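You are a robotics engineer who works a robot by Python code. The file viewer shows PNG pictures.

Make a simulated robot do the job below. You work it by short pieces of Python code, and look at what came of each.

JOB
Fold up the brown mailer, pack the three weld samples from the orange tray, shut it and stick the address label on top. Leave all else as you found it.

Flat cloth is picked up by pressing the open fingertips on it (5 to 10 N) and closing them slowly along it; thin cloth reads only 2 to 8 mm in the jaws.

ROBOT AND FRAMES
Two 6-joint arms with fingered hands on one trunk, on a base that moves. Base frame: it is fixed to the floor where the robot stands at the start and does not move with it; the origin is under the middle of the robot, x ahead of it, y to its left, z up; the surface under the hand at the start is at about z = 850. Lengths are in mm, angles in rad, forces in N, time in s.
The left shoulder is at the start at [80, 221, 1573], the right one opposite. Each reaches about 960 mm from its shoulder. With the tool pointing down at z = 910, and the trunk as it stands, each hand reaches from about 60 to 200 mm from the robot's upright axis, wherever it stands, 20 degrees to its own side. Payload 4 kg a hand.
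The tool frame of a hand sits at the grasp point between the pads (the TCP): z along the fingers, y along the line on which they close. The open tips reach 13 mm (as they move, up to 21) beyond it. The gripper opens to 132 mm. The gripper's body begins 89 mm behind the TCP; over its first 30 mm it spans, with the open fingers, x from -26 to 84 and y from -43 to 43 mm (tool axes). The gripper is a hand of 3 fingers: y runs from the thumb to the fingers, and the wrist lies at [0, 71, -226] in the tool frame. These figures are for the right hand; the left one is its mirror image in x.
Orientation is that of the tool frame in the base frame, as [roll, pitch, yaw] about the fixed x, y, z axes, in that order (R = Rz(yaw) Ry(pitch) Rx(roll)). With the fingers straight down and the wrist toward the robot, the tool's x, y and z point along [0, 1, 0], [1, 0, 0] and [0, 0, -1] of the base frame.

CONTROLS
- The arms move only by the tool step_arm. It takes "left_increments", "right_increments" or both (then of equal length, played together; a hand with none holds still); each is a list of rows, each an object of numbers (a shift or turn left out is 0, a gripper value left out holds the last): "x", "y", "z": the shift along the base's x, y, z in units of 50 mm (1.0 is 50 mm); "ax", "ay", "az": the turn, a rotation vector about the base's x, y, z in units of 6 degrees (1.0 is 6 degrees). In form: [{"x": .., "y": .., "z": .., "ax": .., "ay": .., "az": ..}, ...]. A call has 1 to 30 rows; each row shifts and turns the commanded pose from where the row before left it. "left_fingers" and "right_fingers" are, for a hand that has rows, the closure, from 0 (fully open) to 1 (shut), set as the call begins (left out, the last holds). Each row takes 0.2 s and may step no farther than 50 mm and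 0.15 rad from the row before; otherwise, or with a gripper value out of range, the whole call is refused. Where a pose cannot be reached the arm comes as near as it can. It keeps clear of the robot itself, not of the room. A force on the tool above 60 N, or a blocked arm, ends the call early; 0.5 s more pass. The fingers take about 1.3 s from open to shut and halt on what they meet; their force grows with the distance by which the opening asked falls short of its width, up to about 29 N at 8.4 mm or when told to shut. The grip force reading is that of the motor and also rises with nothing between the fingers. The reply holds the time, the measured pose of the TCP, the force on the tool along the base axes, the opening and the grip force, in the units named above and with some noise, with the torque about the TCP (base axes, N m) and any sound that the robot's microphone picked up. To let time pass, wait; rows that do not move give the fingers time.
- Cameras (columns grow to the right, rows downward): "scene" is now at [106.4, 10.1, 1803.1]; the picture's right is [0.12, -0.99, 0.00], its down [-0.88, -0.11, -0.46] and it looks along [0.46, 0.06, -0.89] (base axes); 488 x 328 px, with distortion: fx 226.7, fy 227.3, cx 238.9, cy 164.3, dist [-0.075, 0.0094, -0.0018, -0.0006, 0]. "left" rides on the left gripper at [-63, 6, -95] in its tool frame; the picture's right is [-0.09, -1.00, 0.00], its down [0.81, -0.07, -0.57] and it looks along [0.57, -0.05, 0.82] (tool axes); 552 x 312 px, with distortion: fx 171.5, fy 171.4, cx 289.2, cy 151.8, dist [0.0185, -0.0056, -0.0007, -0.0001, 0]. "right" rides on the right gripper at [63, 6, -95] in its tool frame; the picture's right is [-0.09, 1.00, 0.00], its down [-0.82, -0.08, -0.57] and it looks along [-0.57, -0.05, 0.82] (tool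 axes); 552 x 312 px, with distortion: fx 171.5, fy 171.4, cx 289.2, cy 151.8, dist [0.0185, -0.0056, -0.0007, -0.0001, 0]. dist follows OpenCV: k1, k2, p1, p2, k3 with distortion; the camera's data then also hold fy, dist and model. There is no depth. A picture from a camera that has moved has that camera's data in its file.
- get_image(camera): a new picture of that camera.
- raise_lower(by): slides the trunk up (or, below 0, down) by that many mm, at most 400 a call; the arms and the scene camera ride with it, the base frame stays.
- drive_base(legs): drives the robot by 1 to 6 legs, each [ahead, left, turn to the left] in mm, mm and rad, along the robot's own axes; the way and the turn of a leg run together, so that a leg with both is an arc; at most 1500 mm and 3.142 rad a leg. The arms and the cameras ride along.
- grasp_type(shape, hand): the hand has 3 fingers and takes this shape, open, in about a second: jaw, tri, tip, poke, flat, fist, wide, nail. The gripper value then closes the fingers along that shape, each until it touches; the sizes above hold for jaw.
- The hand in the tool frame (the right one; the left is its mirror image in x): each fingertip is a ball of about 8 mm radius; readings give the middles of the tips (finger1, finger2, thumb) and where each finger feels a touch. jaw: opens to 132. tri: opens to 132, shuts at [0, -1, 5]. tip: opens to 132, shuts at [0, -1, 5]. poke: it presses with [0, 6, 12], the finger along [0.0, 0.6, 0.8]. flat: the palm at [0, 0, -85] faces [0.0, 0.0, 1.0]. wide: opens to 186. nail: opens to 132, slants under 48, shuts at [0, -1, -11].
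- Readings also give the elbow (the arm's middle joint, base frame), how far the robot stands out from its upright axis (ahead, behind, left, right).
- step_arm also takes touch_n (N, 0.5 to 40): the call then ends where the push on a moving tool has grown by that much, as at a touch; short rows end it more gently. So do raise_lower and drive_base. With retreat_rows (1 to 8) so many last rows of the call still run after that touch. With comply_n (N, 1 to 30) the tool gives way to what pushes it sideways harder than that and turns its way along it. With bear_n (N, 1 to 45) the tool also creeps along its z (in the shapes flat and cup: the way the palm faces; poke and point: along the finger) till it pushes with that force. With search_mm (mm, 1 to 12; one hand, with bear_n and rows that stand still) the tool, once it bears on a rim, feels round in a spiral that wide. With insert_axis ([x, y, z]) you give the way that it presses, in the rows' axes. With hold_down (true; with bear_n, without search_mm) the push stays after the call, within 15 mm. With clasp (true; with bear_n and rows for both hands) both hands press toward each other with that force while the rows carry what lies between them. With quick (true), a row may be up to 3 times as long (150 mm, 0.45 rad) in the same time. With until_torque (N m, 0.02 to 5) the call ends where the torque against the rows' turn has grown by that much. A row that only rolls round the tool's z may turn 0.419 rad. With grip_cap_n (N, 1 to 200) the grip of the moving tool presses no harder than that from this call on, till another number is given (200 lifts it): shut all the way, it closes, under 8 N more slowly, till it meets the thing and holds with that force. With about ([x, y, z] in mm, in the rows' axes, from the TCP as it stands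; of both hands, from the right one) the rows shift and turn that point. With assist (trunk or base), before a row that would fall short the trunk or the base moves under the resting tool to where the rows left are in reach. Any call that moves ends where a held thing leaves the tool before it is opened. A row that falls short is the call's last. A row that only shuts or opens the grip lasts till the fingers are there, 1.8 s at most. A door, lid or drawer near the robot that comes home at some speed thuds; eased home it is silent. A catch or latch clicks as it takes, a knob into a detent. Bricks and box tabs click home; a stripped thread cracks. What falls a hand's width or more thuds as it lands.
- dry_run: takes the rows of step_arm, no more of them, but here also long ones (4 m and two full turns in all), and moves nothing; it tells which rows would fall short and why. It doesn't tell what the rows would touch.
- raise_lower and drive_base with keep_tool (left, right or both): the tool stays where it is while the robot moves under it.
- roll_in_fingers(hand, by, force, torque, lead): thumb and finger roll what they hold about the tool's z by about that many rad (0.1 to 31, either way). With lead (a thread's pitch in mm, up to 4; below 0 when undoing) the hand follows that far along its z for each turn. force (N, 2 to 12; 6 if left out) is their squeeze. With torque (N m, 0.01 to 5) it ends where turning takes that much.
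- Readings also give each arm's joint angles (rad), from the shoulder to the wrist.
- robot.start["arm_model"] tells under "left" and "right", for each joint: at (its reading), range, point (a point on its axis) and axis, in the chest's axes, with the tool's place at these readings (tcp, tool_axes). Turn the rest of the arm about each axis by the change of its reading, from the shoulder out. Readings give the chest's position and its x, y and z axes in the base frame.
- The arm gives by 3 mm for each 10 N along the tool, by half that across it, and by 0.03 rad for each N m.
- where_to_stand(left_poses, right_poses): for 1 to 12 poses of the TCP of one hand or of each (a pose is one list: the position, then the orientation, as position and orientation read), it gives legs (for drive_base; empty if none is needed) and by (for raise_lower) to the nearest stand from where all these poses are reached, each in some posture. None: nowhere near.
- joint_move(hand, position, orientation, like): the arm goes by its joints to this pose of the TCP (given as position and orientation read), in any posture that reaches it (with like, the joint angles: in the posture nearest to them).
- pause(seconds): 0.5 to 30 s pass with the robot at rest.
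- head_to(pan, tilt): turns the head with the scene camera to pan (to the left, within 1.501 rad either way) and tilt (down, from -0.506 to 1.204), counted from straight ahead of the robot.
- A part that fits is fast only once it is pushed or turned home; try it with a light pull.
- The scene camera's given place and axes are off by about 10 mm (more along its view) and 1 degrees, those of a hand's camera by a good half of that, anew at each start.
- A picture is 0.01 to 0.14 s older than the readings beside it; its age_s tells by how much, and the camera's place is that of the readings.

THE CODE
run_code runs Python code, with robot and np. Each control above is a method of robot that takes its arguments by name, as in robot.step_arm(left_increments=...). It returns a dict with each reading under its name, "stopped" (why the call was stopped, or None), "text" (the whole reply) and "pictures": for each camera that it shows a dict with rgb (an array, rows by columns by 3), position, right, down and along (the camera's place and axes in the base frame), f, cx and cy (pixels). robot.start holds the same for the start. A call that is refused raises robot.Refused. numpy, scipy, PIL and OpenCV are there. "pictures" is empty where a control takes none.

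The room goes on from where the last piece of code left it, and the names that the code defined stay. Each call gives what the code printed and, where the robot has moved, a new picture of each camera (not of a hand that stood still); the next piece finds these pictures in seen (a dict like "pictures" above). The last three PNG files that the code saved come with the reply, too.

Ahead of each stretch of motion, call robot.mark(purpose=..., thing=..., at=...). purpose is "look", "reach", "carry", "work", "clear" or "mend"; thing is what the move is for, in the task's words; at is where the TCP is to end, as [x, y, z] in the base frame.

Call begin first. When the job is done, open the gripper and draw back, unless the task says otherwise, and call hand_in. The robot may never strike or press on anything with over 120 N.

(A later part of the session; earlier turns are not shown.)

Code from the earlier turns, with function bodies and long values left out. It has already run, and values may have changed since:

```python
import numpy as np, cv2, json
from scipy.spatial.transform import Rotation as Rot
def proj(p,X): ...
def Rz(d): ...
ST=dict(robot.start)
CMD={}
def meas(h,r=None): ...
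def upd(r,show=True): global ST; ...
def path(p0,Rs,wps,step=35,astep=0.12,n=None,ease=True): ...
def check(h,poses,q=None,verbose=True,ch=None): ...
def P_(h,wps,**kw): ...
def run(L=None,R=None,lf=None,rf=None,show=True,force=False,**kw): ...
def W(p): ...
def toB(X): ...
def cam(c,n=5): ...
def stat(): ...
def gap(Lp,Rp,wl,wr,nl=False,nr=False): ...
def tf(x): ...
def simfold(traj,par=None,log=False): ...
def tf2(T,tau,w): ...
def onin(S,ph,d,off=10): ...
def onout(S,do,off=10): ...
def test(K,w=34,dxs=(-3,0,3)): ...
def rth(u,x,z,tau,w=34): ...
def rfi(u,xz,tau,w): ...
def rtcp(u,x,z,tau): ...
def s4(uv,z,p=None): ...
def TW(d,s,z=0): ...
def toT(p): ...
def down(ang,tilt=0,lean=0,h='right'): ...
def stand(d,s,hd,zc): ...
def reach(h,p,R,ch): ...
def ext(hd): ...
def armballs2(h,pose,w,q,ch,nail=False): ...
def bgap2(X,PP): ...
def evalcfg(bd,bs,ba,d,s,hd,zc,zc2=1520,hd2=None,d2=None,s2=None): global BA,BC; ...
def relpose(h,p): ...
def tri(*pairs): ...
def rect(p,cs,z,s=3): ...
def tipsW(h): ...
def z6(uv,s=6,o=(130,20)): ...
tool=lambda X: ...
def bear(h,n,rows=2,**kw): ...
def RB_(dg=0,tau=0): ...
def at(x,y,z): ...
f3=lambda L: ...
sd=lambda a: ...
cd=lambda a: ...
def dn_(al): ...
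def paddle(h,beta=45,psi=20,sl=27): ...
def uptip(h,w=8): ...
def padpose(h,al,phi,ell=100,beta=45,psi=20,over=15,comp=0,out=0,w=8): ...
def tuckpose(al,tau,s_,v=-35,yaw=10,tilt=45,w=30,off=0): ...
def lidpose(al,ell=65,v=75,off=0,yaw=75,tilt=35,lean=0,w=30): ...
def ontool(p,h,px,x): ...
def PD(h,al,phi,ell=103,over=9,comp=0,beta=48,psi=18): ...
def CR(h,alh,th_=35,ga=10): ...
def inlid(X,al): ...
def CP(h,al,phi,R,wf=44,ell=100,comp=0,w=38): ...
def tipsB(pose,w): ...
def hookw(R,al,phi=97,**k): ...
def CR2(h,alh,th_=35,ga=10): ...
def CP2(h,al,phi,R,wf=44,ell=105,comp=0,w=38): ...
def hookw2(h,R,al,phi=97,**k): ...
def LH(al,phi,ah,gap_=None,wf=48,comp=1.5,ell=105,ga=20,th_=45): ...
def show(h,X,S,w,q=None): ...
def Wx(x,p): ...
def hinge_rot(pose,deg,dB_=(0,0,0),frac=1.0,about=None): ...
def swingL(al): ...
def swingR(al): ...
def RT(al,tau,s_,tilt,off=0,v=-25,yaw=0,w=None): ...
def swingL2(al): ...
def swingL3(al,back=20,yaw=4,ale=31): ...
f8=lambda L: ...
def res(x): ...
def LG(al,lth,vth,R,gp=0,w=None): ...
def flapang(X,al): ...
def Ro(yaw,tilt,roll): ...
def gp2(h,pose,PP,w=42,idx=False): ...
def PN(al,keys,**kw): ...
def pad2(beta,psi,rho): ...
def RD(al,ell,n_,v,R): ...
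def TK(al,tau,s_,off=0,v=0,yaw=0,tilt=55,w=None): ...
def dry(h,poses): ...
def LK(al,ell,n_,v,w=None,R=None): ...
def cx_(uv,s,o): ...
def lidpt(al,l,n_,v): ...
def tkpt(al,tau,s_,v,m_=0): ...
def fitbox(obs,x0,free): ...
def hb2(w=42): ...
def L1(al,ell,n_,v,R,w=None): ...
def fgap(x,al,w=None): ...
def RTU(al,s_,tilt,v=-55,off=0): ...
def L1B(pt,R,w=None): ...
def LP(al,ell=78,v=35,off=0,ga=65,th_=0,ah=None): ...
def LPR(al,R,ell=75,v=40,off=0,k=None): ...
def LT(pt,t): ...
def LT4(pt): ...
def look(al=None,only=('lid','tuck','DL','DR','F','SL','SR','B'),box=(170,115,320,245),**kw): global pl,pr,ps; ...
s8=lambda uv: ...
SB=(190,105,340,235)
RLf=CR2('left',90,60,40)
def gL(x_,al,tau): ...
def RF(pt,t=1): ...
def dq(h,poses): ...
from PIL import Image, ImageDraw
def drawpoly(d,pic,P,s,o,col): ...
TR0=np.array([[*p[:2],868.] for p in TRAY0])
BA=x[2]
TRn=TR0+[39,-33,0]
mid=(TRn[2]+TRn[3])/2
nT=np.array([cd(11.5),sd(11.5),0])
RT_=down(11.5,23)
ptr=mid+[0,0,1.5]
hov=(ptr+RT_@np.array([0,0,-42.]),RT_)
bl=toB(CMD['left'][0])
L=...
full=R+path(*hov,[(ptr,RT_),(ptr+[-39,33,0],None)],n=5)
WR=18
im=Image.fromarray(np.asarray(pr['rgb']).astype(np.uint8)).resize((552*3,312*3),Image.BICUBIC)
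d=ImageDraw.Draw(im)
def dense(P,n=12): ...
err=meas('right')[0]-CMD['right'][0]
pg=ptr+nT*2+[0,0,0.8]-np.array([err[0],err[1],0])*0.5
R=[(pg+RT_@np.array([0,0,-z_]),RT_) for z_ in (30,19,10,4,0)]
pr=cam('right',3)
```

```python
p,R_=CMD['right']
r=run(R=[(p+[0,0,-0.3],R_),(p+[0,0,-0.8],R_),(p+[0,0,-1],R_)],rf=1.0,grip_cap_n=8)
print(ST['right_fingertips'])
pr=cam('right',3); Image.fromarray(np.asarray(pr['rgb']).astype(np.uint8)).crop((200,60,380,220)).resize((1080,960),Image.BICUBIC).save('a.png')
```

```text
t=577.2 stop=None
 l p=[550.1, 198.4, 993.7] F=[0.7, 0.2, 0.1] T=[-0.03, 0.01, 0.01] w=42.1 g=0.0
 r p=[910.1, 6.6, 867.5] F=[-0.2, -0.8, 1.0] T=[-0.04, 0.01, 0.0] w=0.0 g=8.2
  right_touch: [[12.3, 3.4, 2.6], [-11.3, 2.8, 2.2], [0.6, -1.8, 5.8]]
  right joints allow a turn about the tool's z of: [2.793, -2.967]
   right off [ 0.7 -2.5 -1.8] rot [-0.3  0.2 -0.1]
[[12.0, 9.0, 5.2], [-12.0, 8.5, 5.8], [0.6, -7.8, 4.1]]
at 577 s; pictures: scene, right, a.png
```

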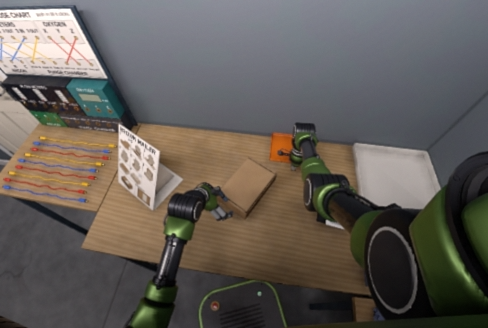

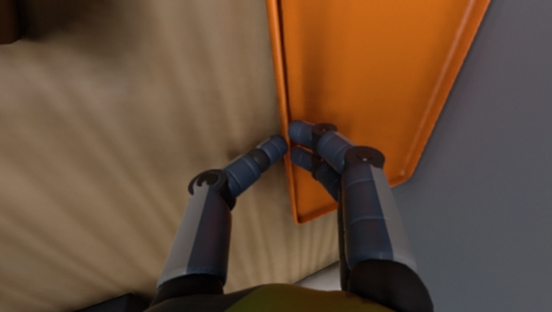

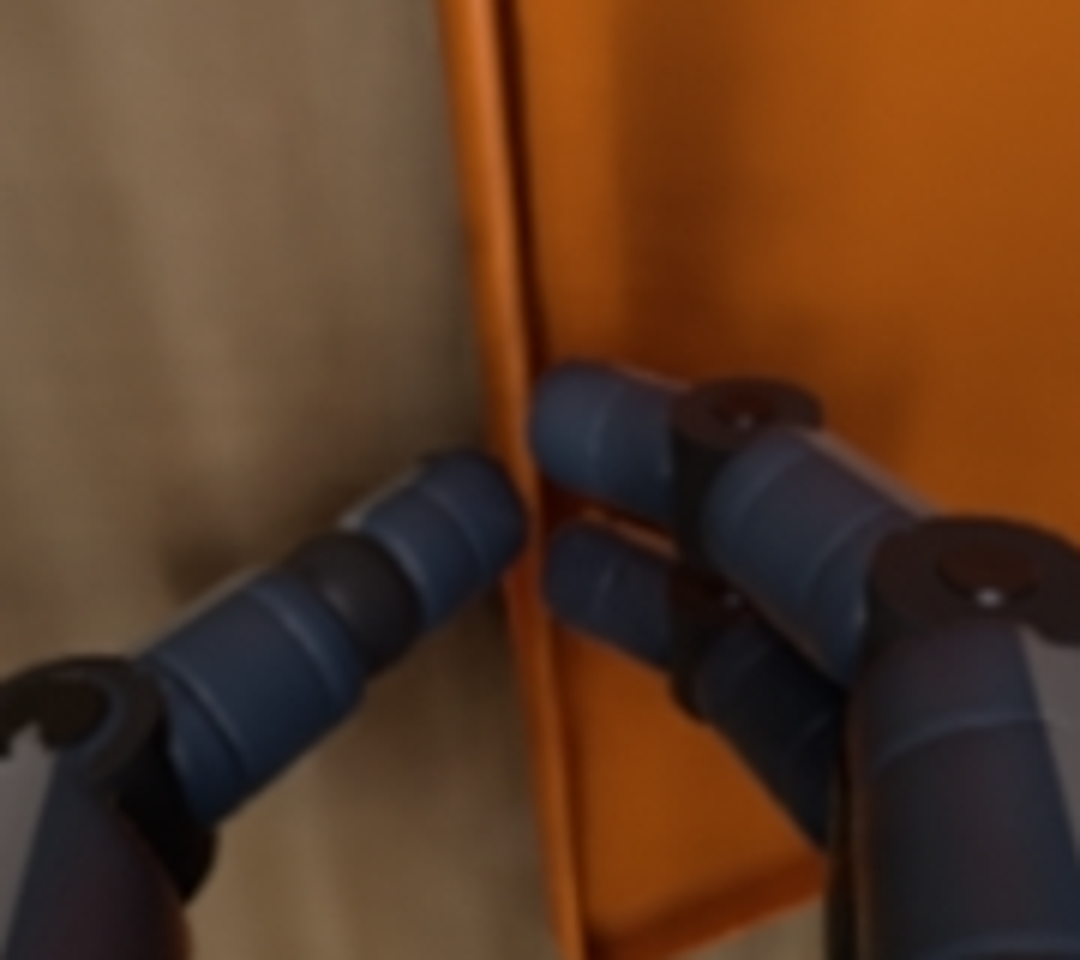

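```python
p,R_=CMD['right']
R=[(p+np.array([-39,33,1.0])*t,R_) for t in (0.05,0.16,0.32,0.5,0.68,0.84,0.95,1)]
robot.mark(purpose='mend',thing='orange tray, back to its place',at=R[-1][0].tolist())
r=run(R=R)
ps=cam('scene',5); pr=cam('right',3)
im=Image.fromarray(np.asarray(ps['rgb']).astype(np.uint8)).crop((252,124,326,184)).resize((74*14,60*14),Image.BICUBIC); d=ImageDraw.Draw(im); drawpoly(d,ps,TR0,14,(252,124),(0,0,255)); im.save('a.png')
im=Image.fromarray(np.asarray(pr['rgb']).astype(np.uint8)).resize((552*3,312*3),Image.BICUBIC); d=ImageDraw.Draw(im); drawpoly(d,pr,dense(TR0),3,(0,0),(0,255,0)); im.save('c.png')
```

```text
t=579.3 stop=None
 l p=[550.2, 198.7, 993.6] F=[0.4, 0.4, -0.1] T=[0.03, -0.02, -0.01] w=42.1 g=0.1
 r p=[872.7, 40.1, 868.4] F=[0.3, 0.8, 1.6] T=[-0.01, 0.03, -0.01] w=0.0 g=7.2
  right_touch: [[12.0, 2.5, 4.0], [-11.7, 2.0, 3.6], [0.0, -1.8, 6.5]]
  right joints allow a turn about the tool's z of: [2.618, -3.142]
   right off [ 2.3 -2.  -1.9] rot [-0.3  0.2 -0.3]
at 579 s; pictures: scene, right, a.png, c.png
```

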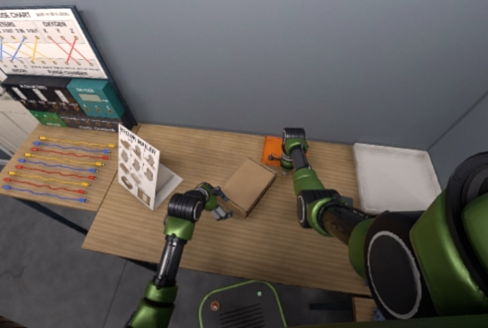

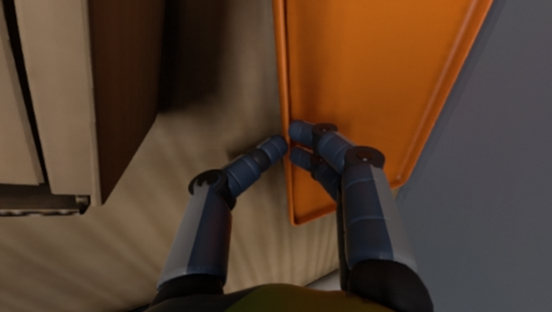

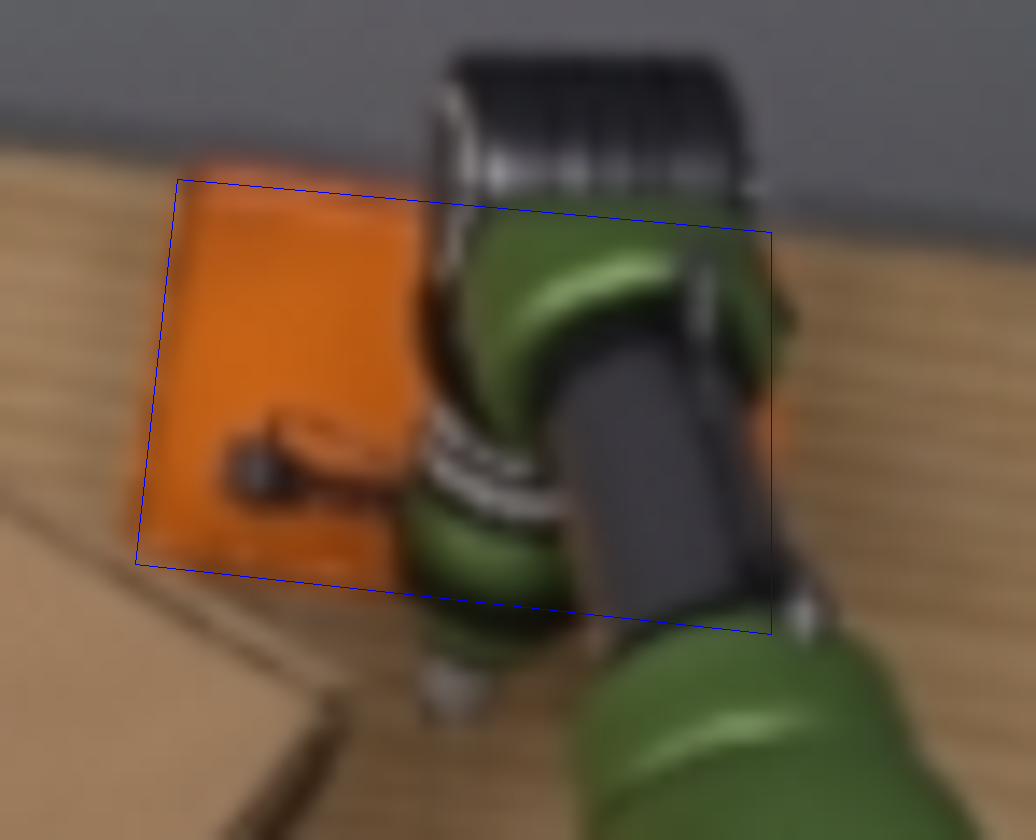

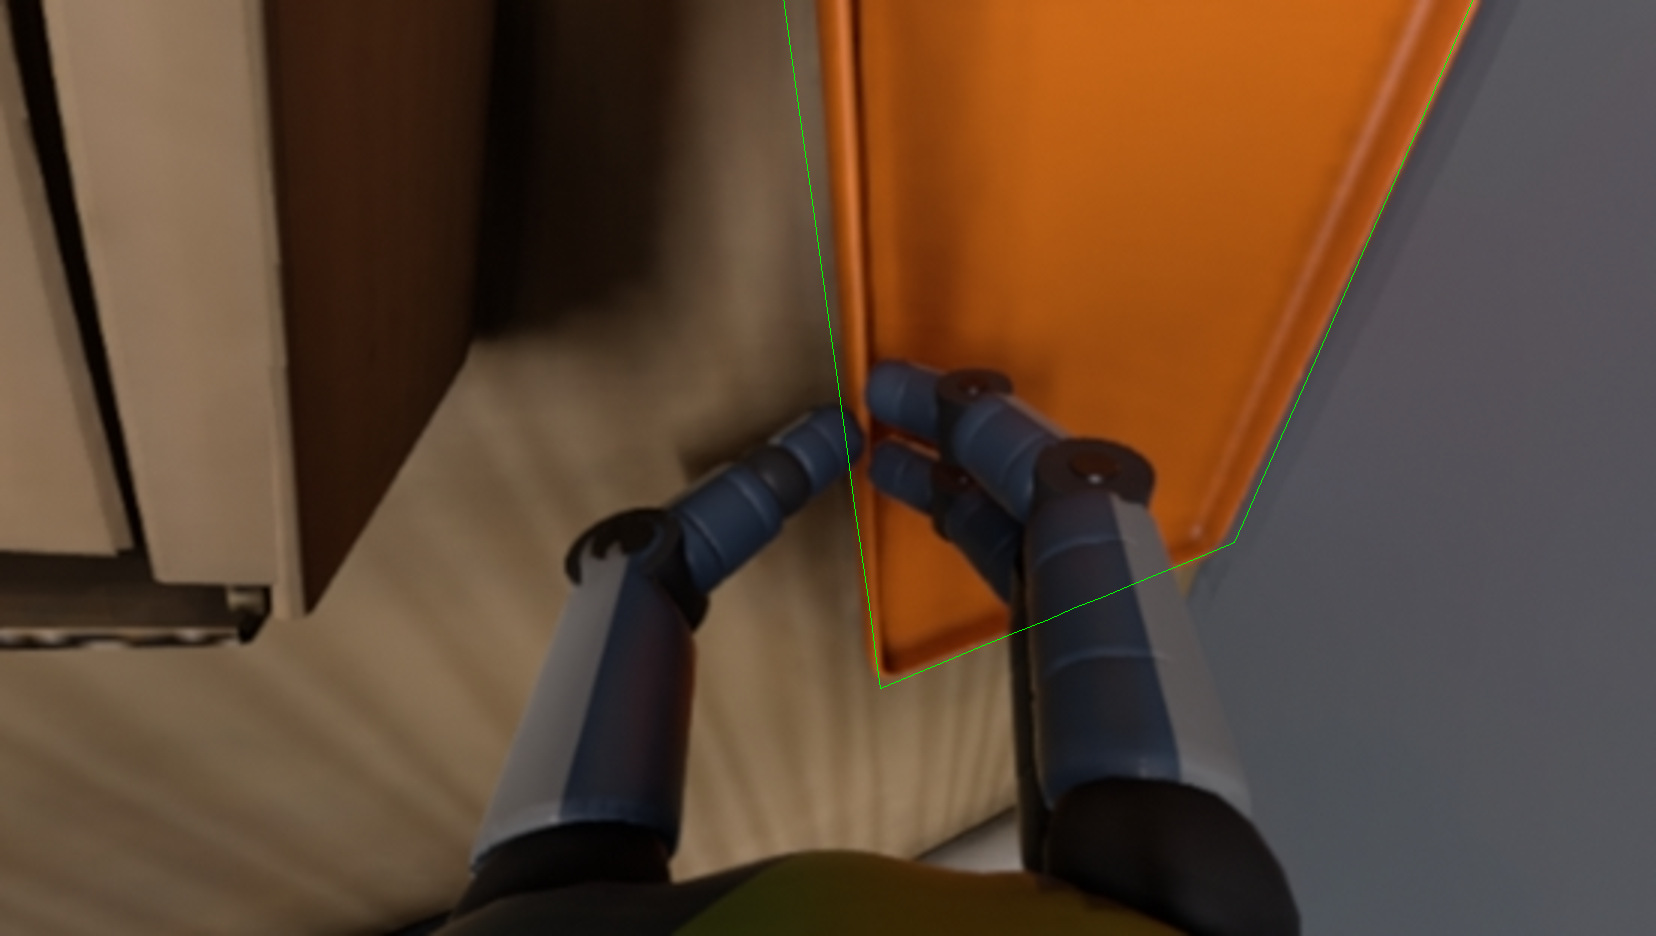

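```python
p0,R_=CMD['right']
up_=(p0+R_@np.array([0,0,-45.])+[0,-5,10],R_)
for yaw in (-20,0,15,30):
  for tilt in (60,75,90):
    Rg=down(yaw,tilt); pg=np.array([637,-210,927.]); pre=pg-45*np.array([cd(yaw),sd(yaw),0])
    pp=P_('right',[up_,(np.array([760,-90,1010.]),down(yaw/2+5,40)),(pre+[0,10,70],down(yaw,tilt-10)),(pre,Rg),(pg,Rg)])
    c_=check('right',pp,verbose=False); print(yaw,tilt,len(pp),c_[1],round(c_[2],2),np.round(c_[0][-1],2),dq('right',pp)[:150])
```

```text
-20 60 16 [] 0.07 [ 0.7 -0.7  2.  -0.1 -1.   0.3] right hand would fall short: row 10, 11, 12, 13, 14, 15 (row 10: the arm would meet the robot's body; short by 17.0 mm and 0.035 rad; no clear posture
-20 75 16 [] 0.07 [ 0.5 -0.7  1.9 -0.4 -0.7  0.6] right hand would fall short: row 10, 11, 12, 13, 14, 15 (row 10: the arm would meet the robot's body; short by 34.0 mm and 0.087 rad; no clear posture
-20 90 17 [] 0.08 [ 0.4 -0.7  1.7 -1.1 -0.5  1.4] right hand would fall short: row 10, 11, 12, 13, 14, 15, 16 (row 10: the arm would meet the robot's body; short by 29.0 mm and 0.122 rad; no clear pos
0 60 16 [] 0.07 [ 1.1 -0.6  2.   0.2 -1.1 -0.6] right hand would fall short: row 10, 11, 12, 13, 14, 15 (row 10: the arm would meet the robot's body; short by 23.0 mm and 0.017 rad; no clear posture
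0 75 16 [] 0.07 [ 1.2 -0.7  1.9  0.5 -0.8 -1. ] right hand would fall short: row 9, 10, 11, 12, 13, 14, 15 (row 9: the arm would meet the robot's body; short by 9.0 mm and 0.017 rad; another posture
0 90 16 [(13, np.float64(12.6))] 0.0 [ 1.4 -0.6  1.7  1.1 -0.7 -1.6] right hand would fall short: row 9, 10, 11, 12, 13, 14, 15 (row 9: the arm would meet the robot's body; short by 21.0 mm and 0.07 rad; another posture
15 60 16 [] 0.07 [ 1.3 -0.6  2.   0.3 -1.2 -1. ] right hand would fall short: row 10, 11, 12, 13, 14, 15 (row 10: the arm would meet the robot's body; short by 19.0 mm and 0.017 rad; another posture 
15 75 16 [] 0.07 [ 1.5 -0.6  1.8  0.6 -1.1 -1.4] right hand would fall short: row 9, 10, 11, 12, 13, 14, 15 (row 9: the arm would meet the robot's body; short by 6.0 mm and 0.017 rad; another posture
15 90 16 [(12, np.float64(8.9)), (13, np.float64(34.1)), (14, np.float64(20.9))] 0.0 [ 1.7 -0.5  1.6  1.  -1.1 -1.8] right hand would fall short: row 9, 10, 11, 12, 13, 14, 15 (row 9: the arm would meet the robot's body; short by 19.0 mm and 0.07 rad; another posture
30 60 16 [] 0.07 [ 1.4 -0.5  1.9  0.3 -1.4 -1.4] right hand would fall short: row 10, 11, 12, 13, 14, 15 (row 10: the arm would meet the robot's body; short by 7.0 mm and 0.0 rad; another posture of 
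30 75 16 [] 0.07 [ 1.6 -0.4  1.8  0.6 -1.3 -1.7] right hand would fall short: row 10, 11, 12, 13, 14, 15 (row 10: the arm would meet the robot's body; short by 32.0 mm and 0.07 rad; another posture o
30 90 16 [(13, np.float64(8.5))] 0.0 [ 1.7 -0.4  1.5  0.9 -1.4 -1.9] right hand would fall short: row 9, 10, 11, 12, 13, 14, 15 (row 9: the arm would meet the robot's body; short by 12.0 mm and 0.035 rad; another postur
at 579 s; pictures: scene
```

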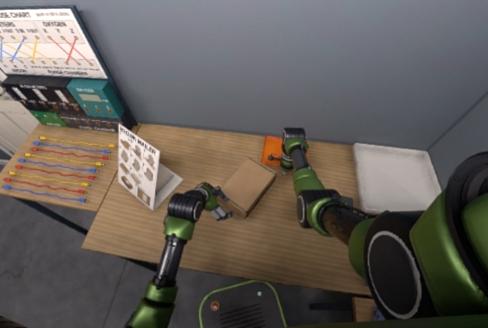

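```python
def pose6(p,R): return [float(v) for v in p]+[float(v) for v in Rot.from_matrix(R).as_euler('xyz')]
for yaw,tilt in [(0,90),(0,75),(15,80),(30,80),(45,80)]:
    Rg=down(yaw,tilt); pg=np.array([637,-210,927.]); pre=pg-45*np.array([cd(yaw),sd(yaw),0])
    Rp=down(yaw+BA,tilt-18); 
    r=robot.where_to_stand(right_poses=[pose6(pre,Rg),pose6(pg,Rg),pose6(pg+[0,0,50],Rg),pose6(W([-47,-19,107]),Rp),pose6(W([-100,-19,107]),Rp)])
    print(yaw,tilt,r['text'][:300])
Rg=down(0,80); pg=np.array([637,-210,927.]); pre=pg-[45,0,0]
pp=P_('right',[up_,(np.array([760,-90,1010.]),down(5,40)),(pre+[0,10,70],down(0,70)),(pre,Rg),(pg,Rg)]); dry('right',pp)
print(ST['right_elbow'],ST['chest position'],ST['stands out'],ST['robot x, y, heading'],ST['trunk travel left (down, up)'])
print([p[0].round(0).tolist() for p in pp])
```

```text
0 90 legs: []
by: 0.0
0 75 legs: []
by: 0.0
15 80 legs: []
by: 0.0
30 80 legs: []
by: 0.0
45 80 legs: []
by: -100.0
right hand would fall short: row 9, 10, 11, 12, 13, 14, 15 (row 9: the arm would meet the robot's body; short by 13.0 mm and 0.035 rad; another posture of the arm reaches the last pose; with assist the robot looks for a place from which the rows are in reach)
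right fingertips at the last pose, as now bent (base frame): [[644.0, -200.0, 933.0], [645.0, -224.0, 931.0], [640.0, -212.0, 917.0]]
[540.0, -78.6, 1210.1] [171.3, -1.3, 1529.8] [653.0, 290.0, 316.0, 392.0] [165.3, -2.7, 0.582] [-782.0, 58.0]
[[860.0, 37.0, 903.0], [846.0, 24.0, 929.0], [828.0, 0.0, 946.0], [810.0, -24.0, 963.0], [792.0, -48.0, 980.0], [774.0, -71.0, 997.0], [754.0, -94.0, 1010.0], [725.0, -113.0, 1007.0], [696.0, -132.0, 1005.0], [668.0, -151.0, 1003.0], [639.0, -169.0, 1001.0], [610.0, -188.0, 998.0], [592.0, -202.0, 985.0], [592.0, -207.0, 951.0], [603.0, -210.0, 927.0], [637.0, -210.0, 927.0]]
at 579 s; pictures: scene
```

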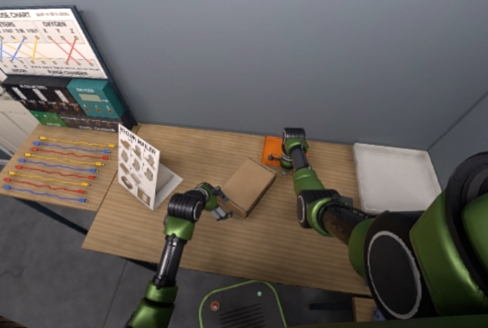

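```python
bx,by_,bh=ST['robot x, y, heading']
def rel(pose,ahead,left,turn,dz=0):
    # pose as it would be seen from today's stand, if the base had made this leg
    H0=Rz(np.degrees(bh)); H1=Rz(np.degrees(bh)+turn); o0=np.array([bx,by_,0]); o1=o0+H0@np.array([ahead,left,0])+[0,0,dz]
    M=H0@H1.T; return (o0+M@(pose[0]-o1),M@pose[1])
def labelseq(yaw=0,tilt=80):
    Rg=down(yaw,tilt); pg=np.array([637,-210,927.]); pre=pg-45*np.array([cd(yaw),sd(yaw),0]); Rp=down(yaw+BA,tilt-18)
    return [(pre+[0,0,50],down(yaw,tilt-10)),(pre,Rg),(pg,Rg),(pg+[0,0,60],Rg),(W([-47,-19,150]),Rp),(W([-47,-19,107]),Rp),(W([-110,-19,107]),Rp)]
res={}
for ah,lf_,tu in [(0,0,-15),(0,0,-25),(0,0,-33),(-60,0,0),(-120,0,0),(-60,0,-15),(-60,0,-25),(-100,0,-15),(-100,0,-25),(-100,50,-15)]:
    S=[rel(p,ah,lf_,tu) for p in labelseq()]
    pp=[up_]+path(*up_,S,step=70,astep=0.3)
    c_=check('right',P_('right',[up_]+S),verbose=False)
    print((ah,lf_,tu),len(pp),c_[1],round(c_[2],2),dq('right',pp[:30])[:170])
```

```text
(0, 0, -15) 14 [] 0.14 right hand would fall short: row 4, 5, 6, 7, 8, 9, 10 (row 4: the arm would meet the robot's body; short by 33.0 mm and 0.105 rad; another posture of the arm reaches the 
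(0, 0, -25) 13 [] 0.14 every row is in reach
(0, 0, -33) 13 [] 0.14 right hand would fall short: row 12, 13 (row 12: the arm would meet the other arm; short by 35.0 mm and 0.087 rad; another posture of the arm reaches the last pose; with 
(-60, 0, 0) 14 [] 0.13 right hand would fall short: row 4, 5, 6, 7, 8, 9, 10, 11 (row 4: the arm would meet the robot's body; short by 15.0 mm and 0.052 rad; another posture of the arm reaches 
(-120, 0, 0) 14 [] 0.14 right hand would fall short: row 4, 5, 6, 7, 8, 9, 10 (row 4: the arm would meet the robot's body; short by 13.0 mm and 0.052 rad; another posture of the arm reaches the 
(-60, 0, -15) 13 [] 0.14 right hand would fall short: row 4, 5, 6 (row 4: the arm would meet the robot's body; short by 24.0 mm and 0.105 rad; another posture of the arm reaches the last pose; wi
(-60, 0, -25) 13 [] 0.14 every row is in reach
(-100, 0, -15) 13 [] 0.14 every row is in reach
(-100, 0, -25) 13 [] 0.15 every row is in reach
(-100, 50, -15) 13 [] 0.15 right hand would fall short: row 4, 5 (row 4: the arm would meet the robot's body; short by 17.0 mm and 0.105 rad; another posture of the arm reaches the last pose; with
at 579 s; pictures: scene
```

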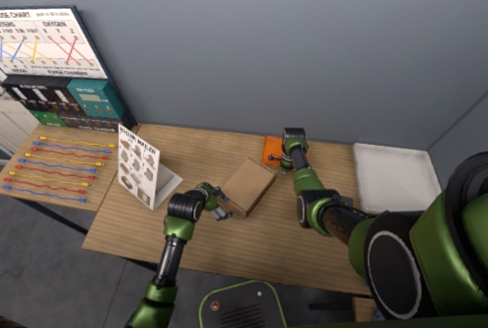

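```python
leg=(-60,0,-26)
Lk=[rel(CMD['left'],leg[0]*t,0,leg[2]*t) for t in np.linspace(0,1,9)[1:]]
print('keep left',check('left',Lk,verbose=True)[1:],dq('left',Lk))
for yaw,tilt in [(-15,15),(-15,25),(-30,20),(0,20)]:
    Rl=down(yaw,tilt,h='left')
    S=[rel(p,*leg) for p in [(W([55,120,150]),Rl),(W([40,-19,120]),Rl),(W([40,-19,84]),Rl),(W([-45,-19,84]),Rl)]]
    pp=Lk+path(*Lk[-1],S,step=50,astep=0.2); c_=check('left',pp,verbose=False)
    print(yaw,tilt,len(pp),c_[1],round(c_[2],2),np.round(c_[0][-1],2),dq('left',pp[:30])[:160])
hovL=(np.array([575,-210,1000.]),down(0,68)); hv=rel(hovL,*leg)
p0,R_=CMD['right']
R=[(p0+[0,0,1.5],R_),(p0+[0,0,3.5],R_)]+path(p0+[0,0,3.5],R_,[(p0+R_@np.array([0,0,-45.])+[0,-5,10],R_),(np.array([800,0,1000.]),down(18,38)),hv])
print(len(R),hv[0],check('right',R,verbose=False)[1:],dq('right',R))
print([min(gp2('right',p,PN(0,('lid','F','SR','B'))).values()) for p in R], gap([CMD['left']],R,42,42))
```

```text
left n 8 min margin 0.29 bad [] q [0.12, -0.27, 2.06, 0.23, -0.97, -2.72]
keep left ([], np.float64(0.28588299604732104)) every row is in reach
-15 15 25 [(17, np.float64(32.9)), (18, np.float64(64.2)), (19, np.float64(76.7)), (20, np.float64(51.3)), (21, np.float64(18.7))] 0.0 [-0.2  0.5  1.  -0.1 -1.9 -0.1] left hand would fall short: row 18, 19, 20, 21, 22, 23 (row 18: joint 5 at its end (1 is at the shoulder); short by 5.0 mm and 0.157 rad; another posture of the
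-15 25 25 [(18, np.float64(20.9)), (19, np.float64(30.2)), (20, np.float64(10.6))] 0.0 [-0.2  0.4  1.2 -0.  -1.9 -0.1] left hand would fall short: row 19, 20, 21 (row 19: joint 5 at its end (1 is at the shoulder); short by 4.0 mm and 0.087 rad; another posture of the arm reaches
-30 20 24 [(17, np.float64(23.5)), (18, np.float64(33.8)), (19, np.float64(14.3))] 0.0 [-0.2  0.5  1.1 -0.1 -1.9 -0.4] left hand would fall short: row 18, 19, 20 (row 18: joint 5 at its end (1 is at the shoulder); short by 4.0 mm and 0.105 rad; another posture of the arm reaches
0 20 27 [(18, np.float64(16.2)), (19, np.float64(42.4)), (20, np.float64(64.6)), (21, np.float64(60.4)), (22, np.float64(35.4)), (23, np.float64(5.3))] 0.0 [-0.2  0.5  1.1  0.1 -1.9  0.1] left hand would fall short: row 20, 21, 22, 23, 24 (row 20: joint 5 at its end (1 is at the shoulder); short by 7.0 mm and 0.209 rad; another posture of the arm
11 [ 655.    42.2 1000. ] ([], np.float64(0.08965167265551544)) every row is in reach
[18.8, 18.6, 23.4, 31.7, 46.2, 70.2, 80.4, 78.7, 77.1, 75.5, 74.0] [224, 224, 224, 218, 208, 205, 189, 157, 127, 103, 88]
at 579 s; pictures: scene
```

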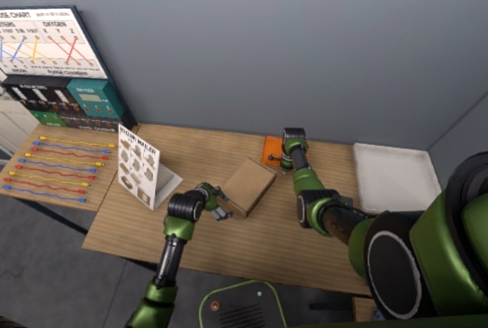

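```python
robot.mark(purpose='clear',thing='orange tray',at=R[-1][0].tolist())
WR=22
r=run(R=R,rf=1-WR/132,grip_cap_n=200)
ps=cam('scene',5)
im=Image.fromarray(np.asarray(ps['rgb']).astype(np.uint8)).crop((252,124,326,184)).resize((74*14,60*14),Image.BICUBIC); d=ImageDraw.Draw(im); drawpoly(d,ps,TR0,14,(252,124),(0,0,255)); im.save('a.png')
```

```text
t=582.2 stop=None
 l p=[550.1, 199.0, 993.6] F=[-0.6, -0.6, 0.6] T=[-0.01, -0.03, 0.01] w=42.1 g=0.1
 r p=[657.3, 43.7, 998.4] F=[0.0, -0.7, 0.8] T=[0.03, 0.05, 0.01] w=21.3 g=0.0
  right joints allow a turn about the tool's z of: [0.698, -3.142]
   right off [ 2.3  1.5 -1.6] rot [ 0.2  0.3 -0.1]
at 582 s; pictures: scene, right, a.png
```

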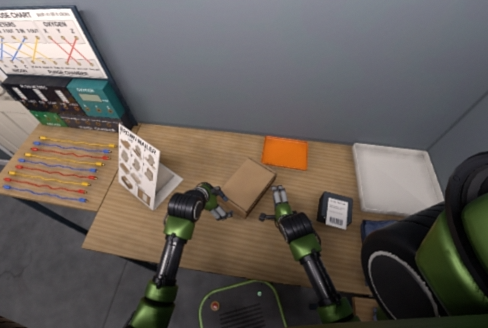

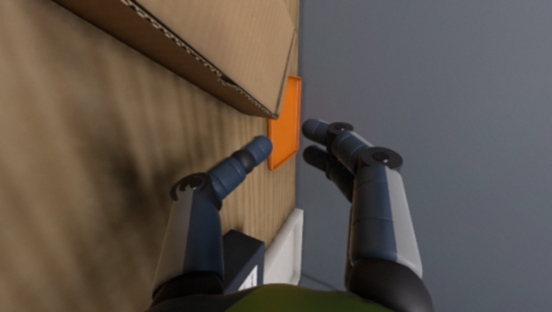

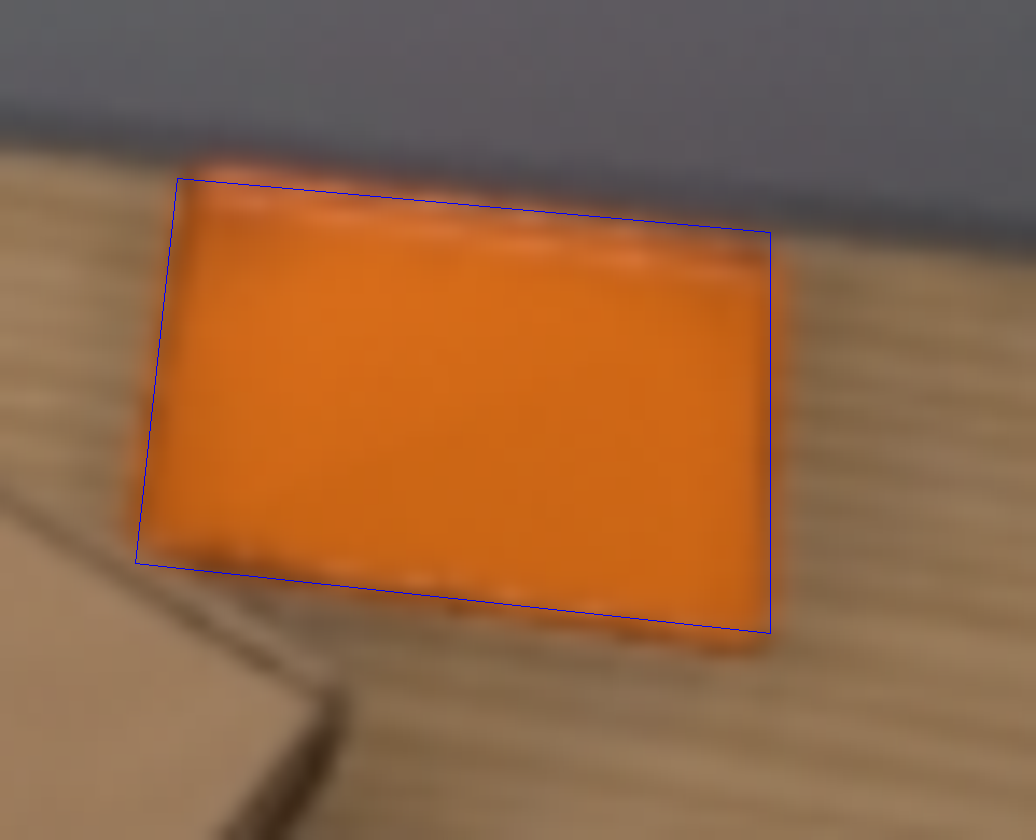

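```python
ps_lab0=cam('scene',6); pr_lab0=cam('right',3)
robot.mark(purpose='reach',thing='address label',at=hovL[0].tolist())
r=upd(robot.drive_base(legs=[[-60,0,float(np.radians(-26))]],keep_tool='left'))
for h in ('left','right'): CMD[h]=meas(h)
print(ST['robot x, y, heading'],ST['chest position'],ST['head pan, tilt'])
ps=cam('scene',6); pr=cam('right',4); pl=cam('left',4)
LB=np.array([(745,-167,927),(749,-244,927),(629,-249,927),(629,-171,927)],float)
uv=proj(ps,LB); c=uv.mean(0).round().astype(int); print(c)
im=Image.fromarray(np.asarray(ps['rgb']).astype(np.uint8)).crop((c[0]-35,c[1]-35,c[0]+35,c[1]+35)).resize((980,980),Image.BICUBIC); d=ImageDraw.Draw(im); drawpoly(d,ps,LB,14,c-35,(255,0,0)); im.save('a.png')
im=Image.fromarray(np.asarray(pr['rgb']).astype(np.uint8)).resize((552*3,312*3),Image.BICUBIC); d=ImageDraw.Draw(im); drawpoly(d,pr,dense(LB),3,(0,0),(255,0,0)); im.save('c.png')
```

```text
t=586.4 stop=None
 l p=[548.2, 200.6, 993.9] F=[0.7, -0.2, 0.7] T=[0.0, -0.01, 0.0] w=42.1 g=0.1
 r p=[570.0, -196.5, 997.7] F=[0.3, 0.2, -0.8] T=[0.01, -0.01, 0.01] w=21.3 g=0.2
[107.7, -25.2, 0.132] [110.9, -24.5, 1529.5] [-0.251, 1.0]
[271 175]
at 586 s; pictures: scene, right, left, a.png, c.png
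```

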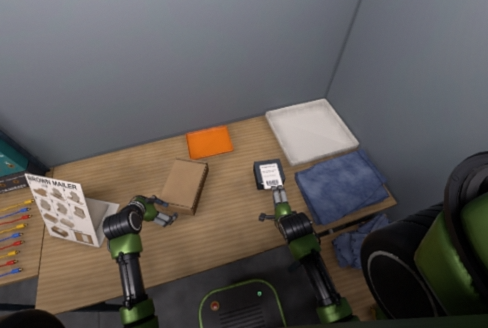

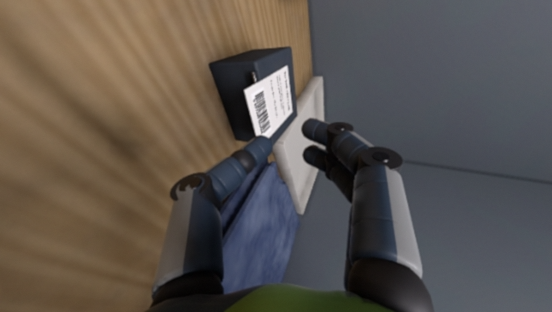

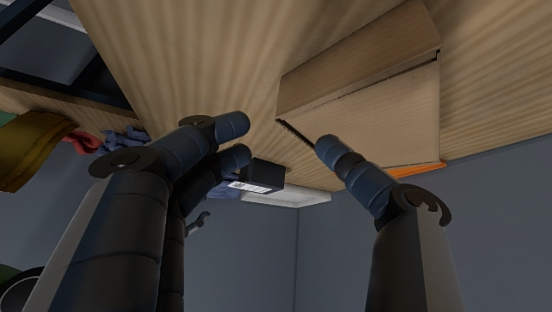

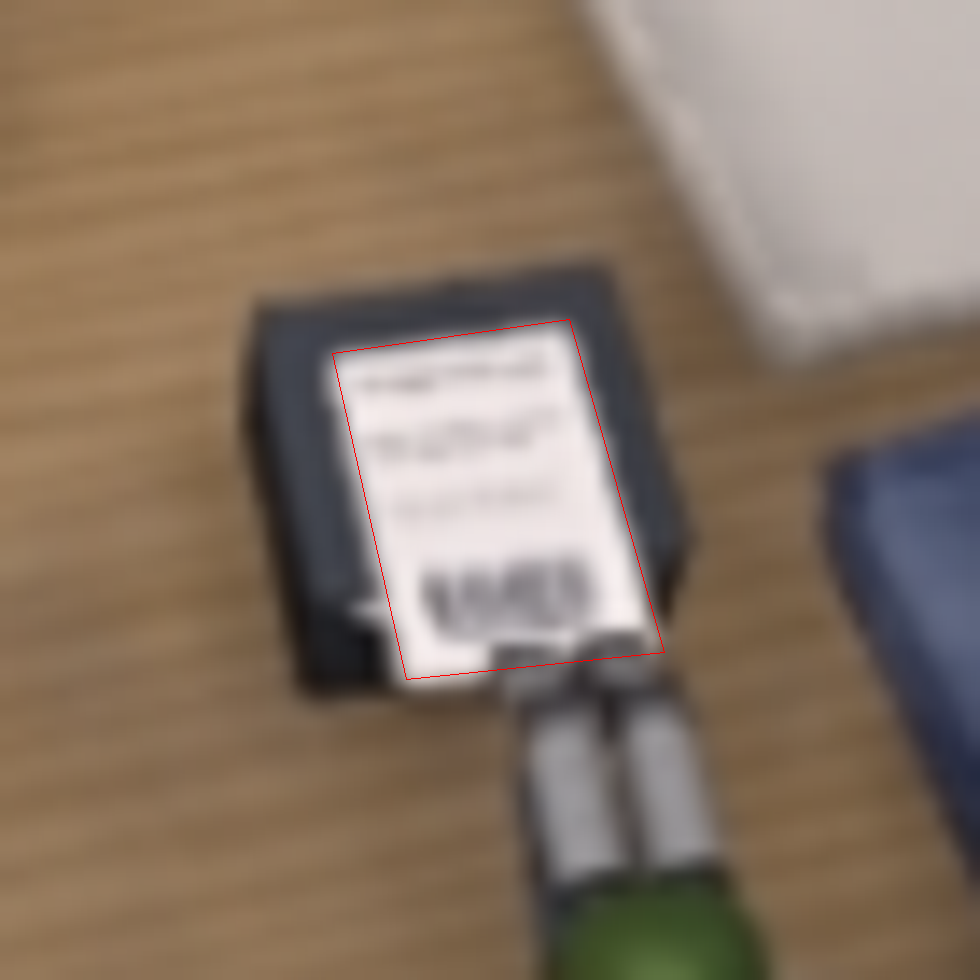

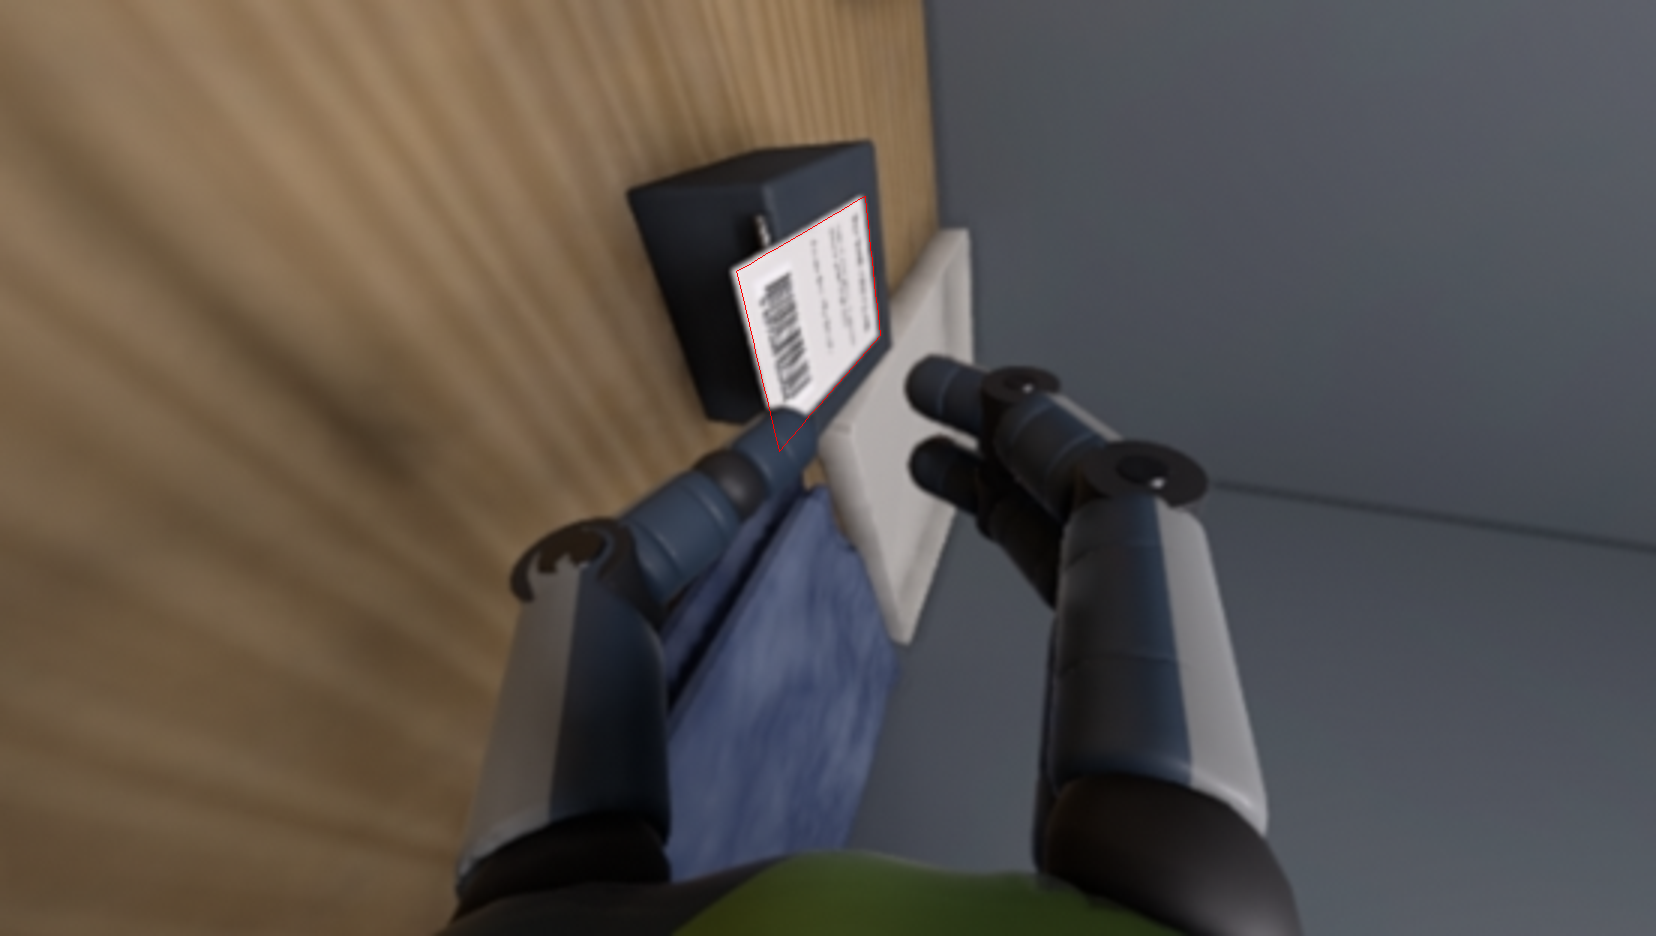

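```python
im=Image.fromarray(np.asarray(pr['rgb']).astype(np.uint8)).crop((200,40,310,160)).resize((1100,1200),Image.BICUBIC); im.save('a.png')
im=Image.fromarray(np.asarray(pl['rgb']).astype(np.uint8)).crop((215,150,295,205)).resize((1200,825),Image.BICUBIC); d=ImageDraw.Draw(im); drawpoly(d,pl,LB,15,(215,150),(255,0,0)); im.save('b.png')
im=Image.fromarray(np.asarray(ps['rgb']).astype(np.uint8)).crop((20,168,110,253)).resize((1080,1020),Image.BICUBIC); im.save('c.png')
```

```text
at 586 s; pictures: a.png, b.png, c.png
```

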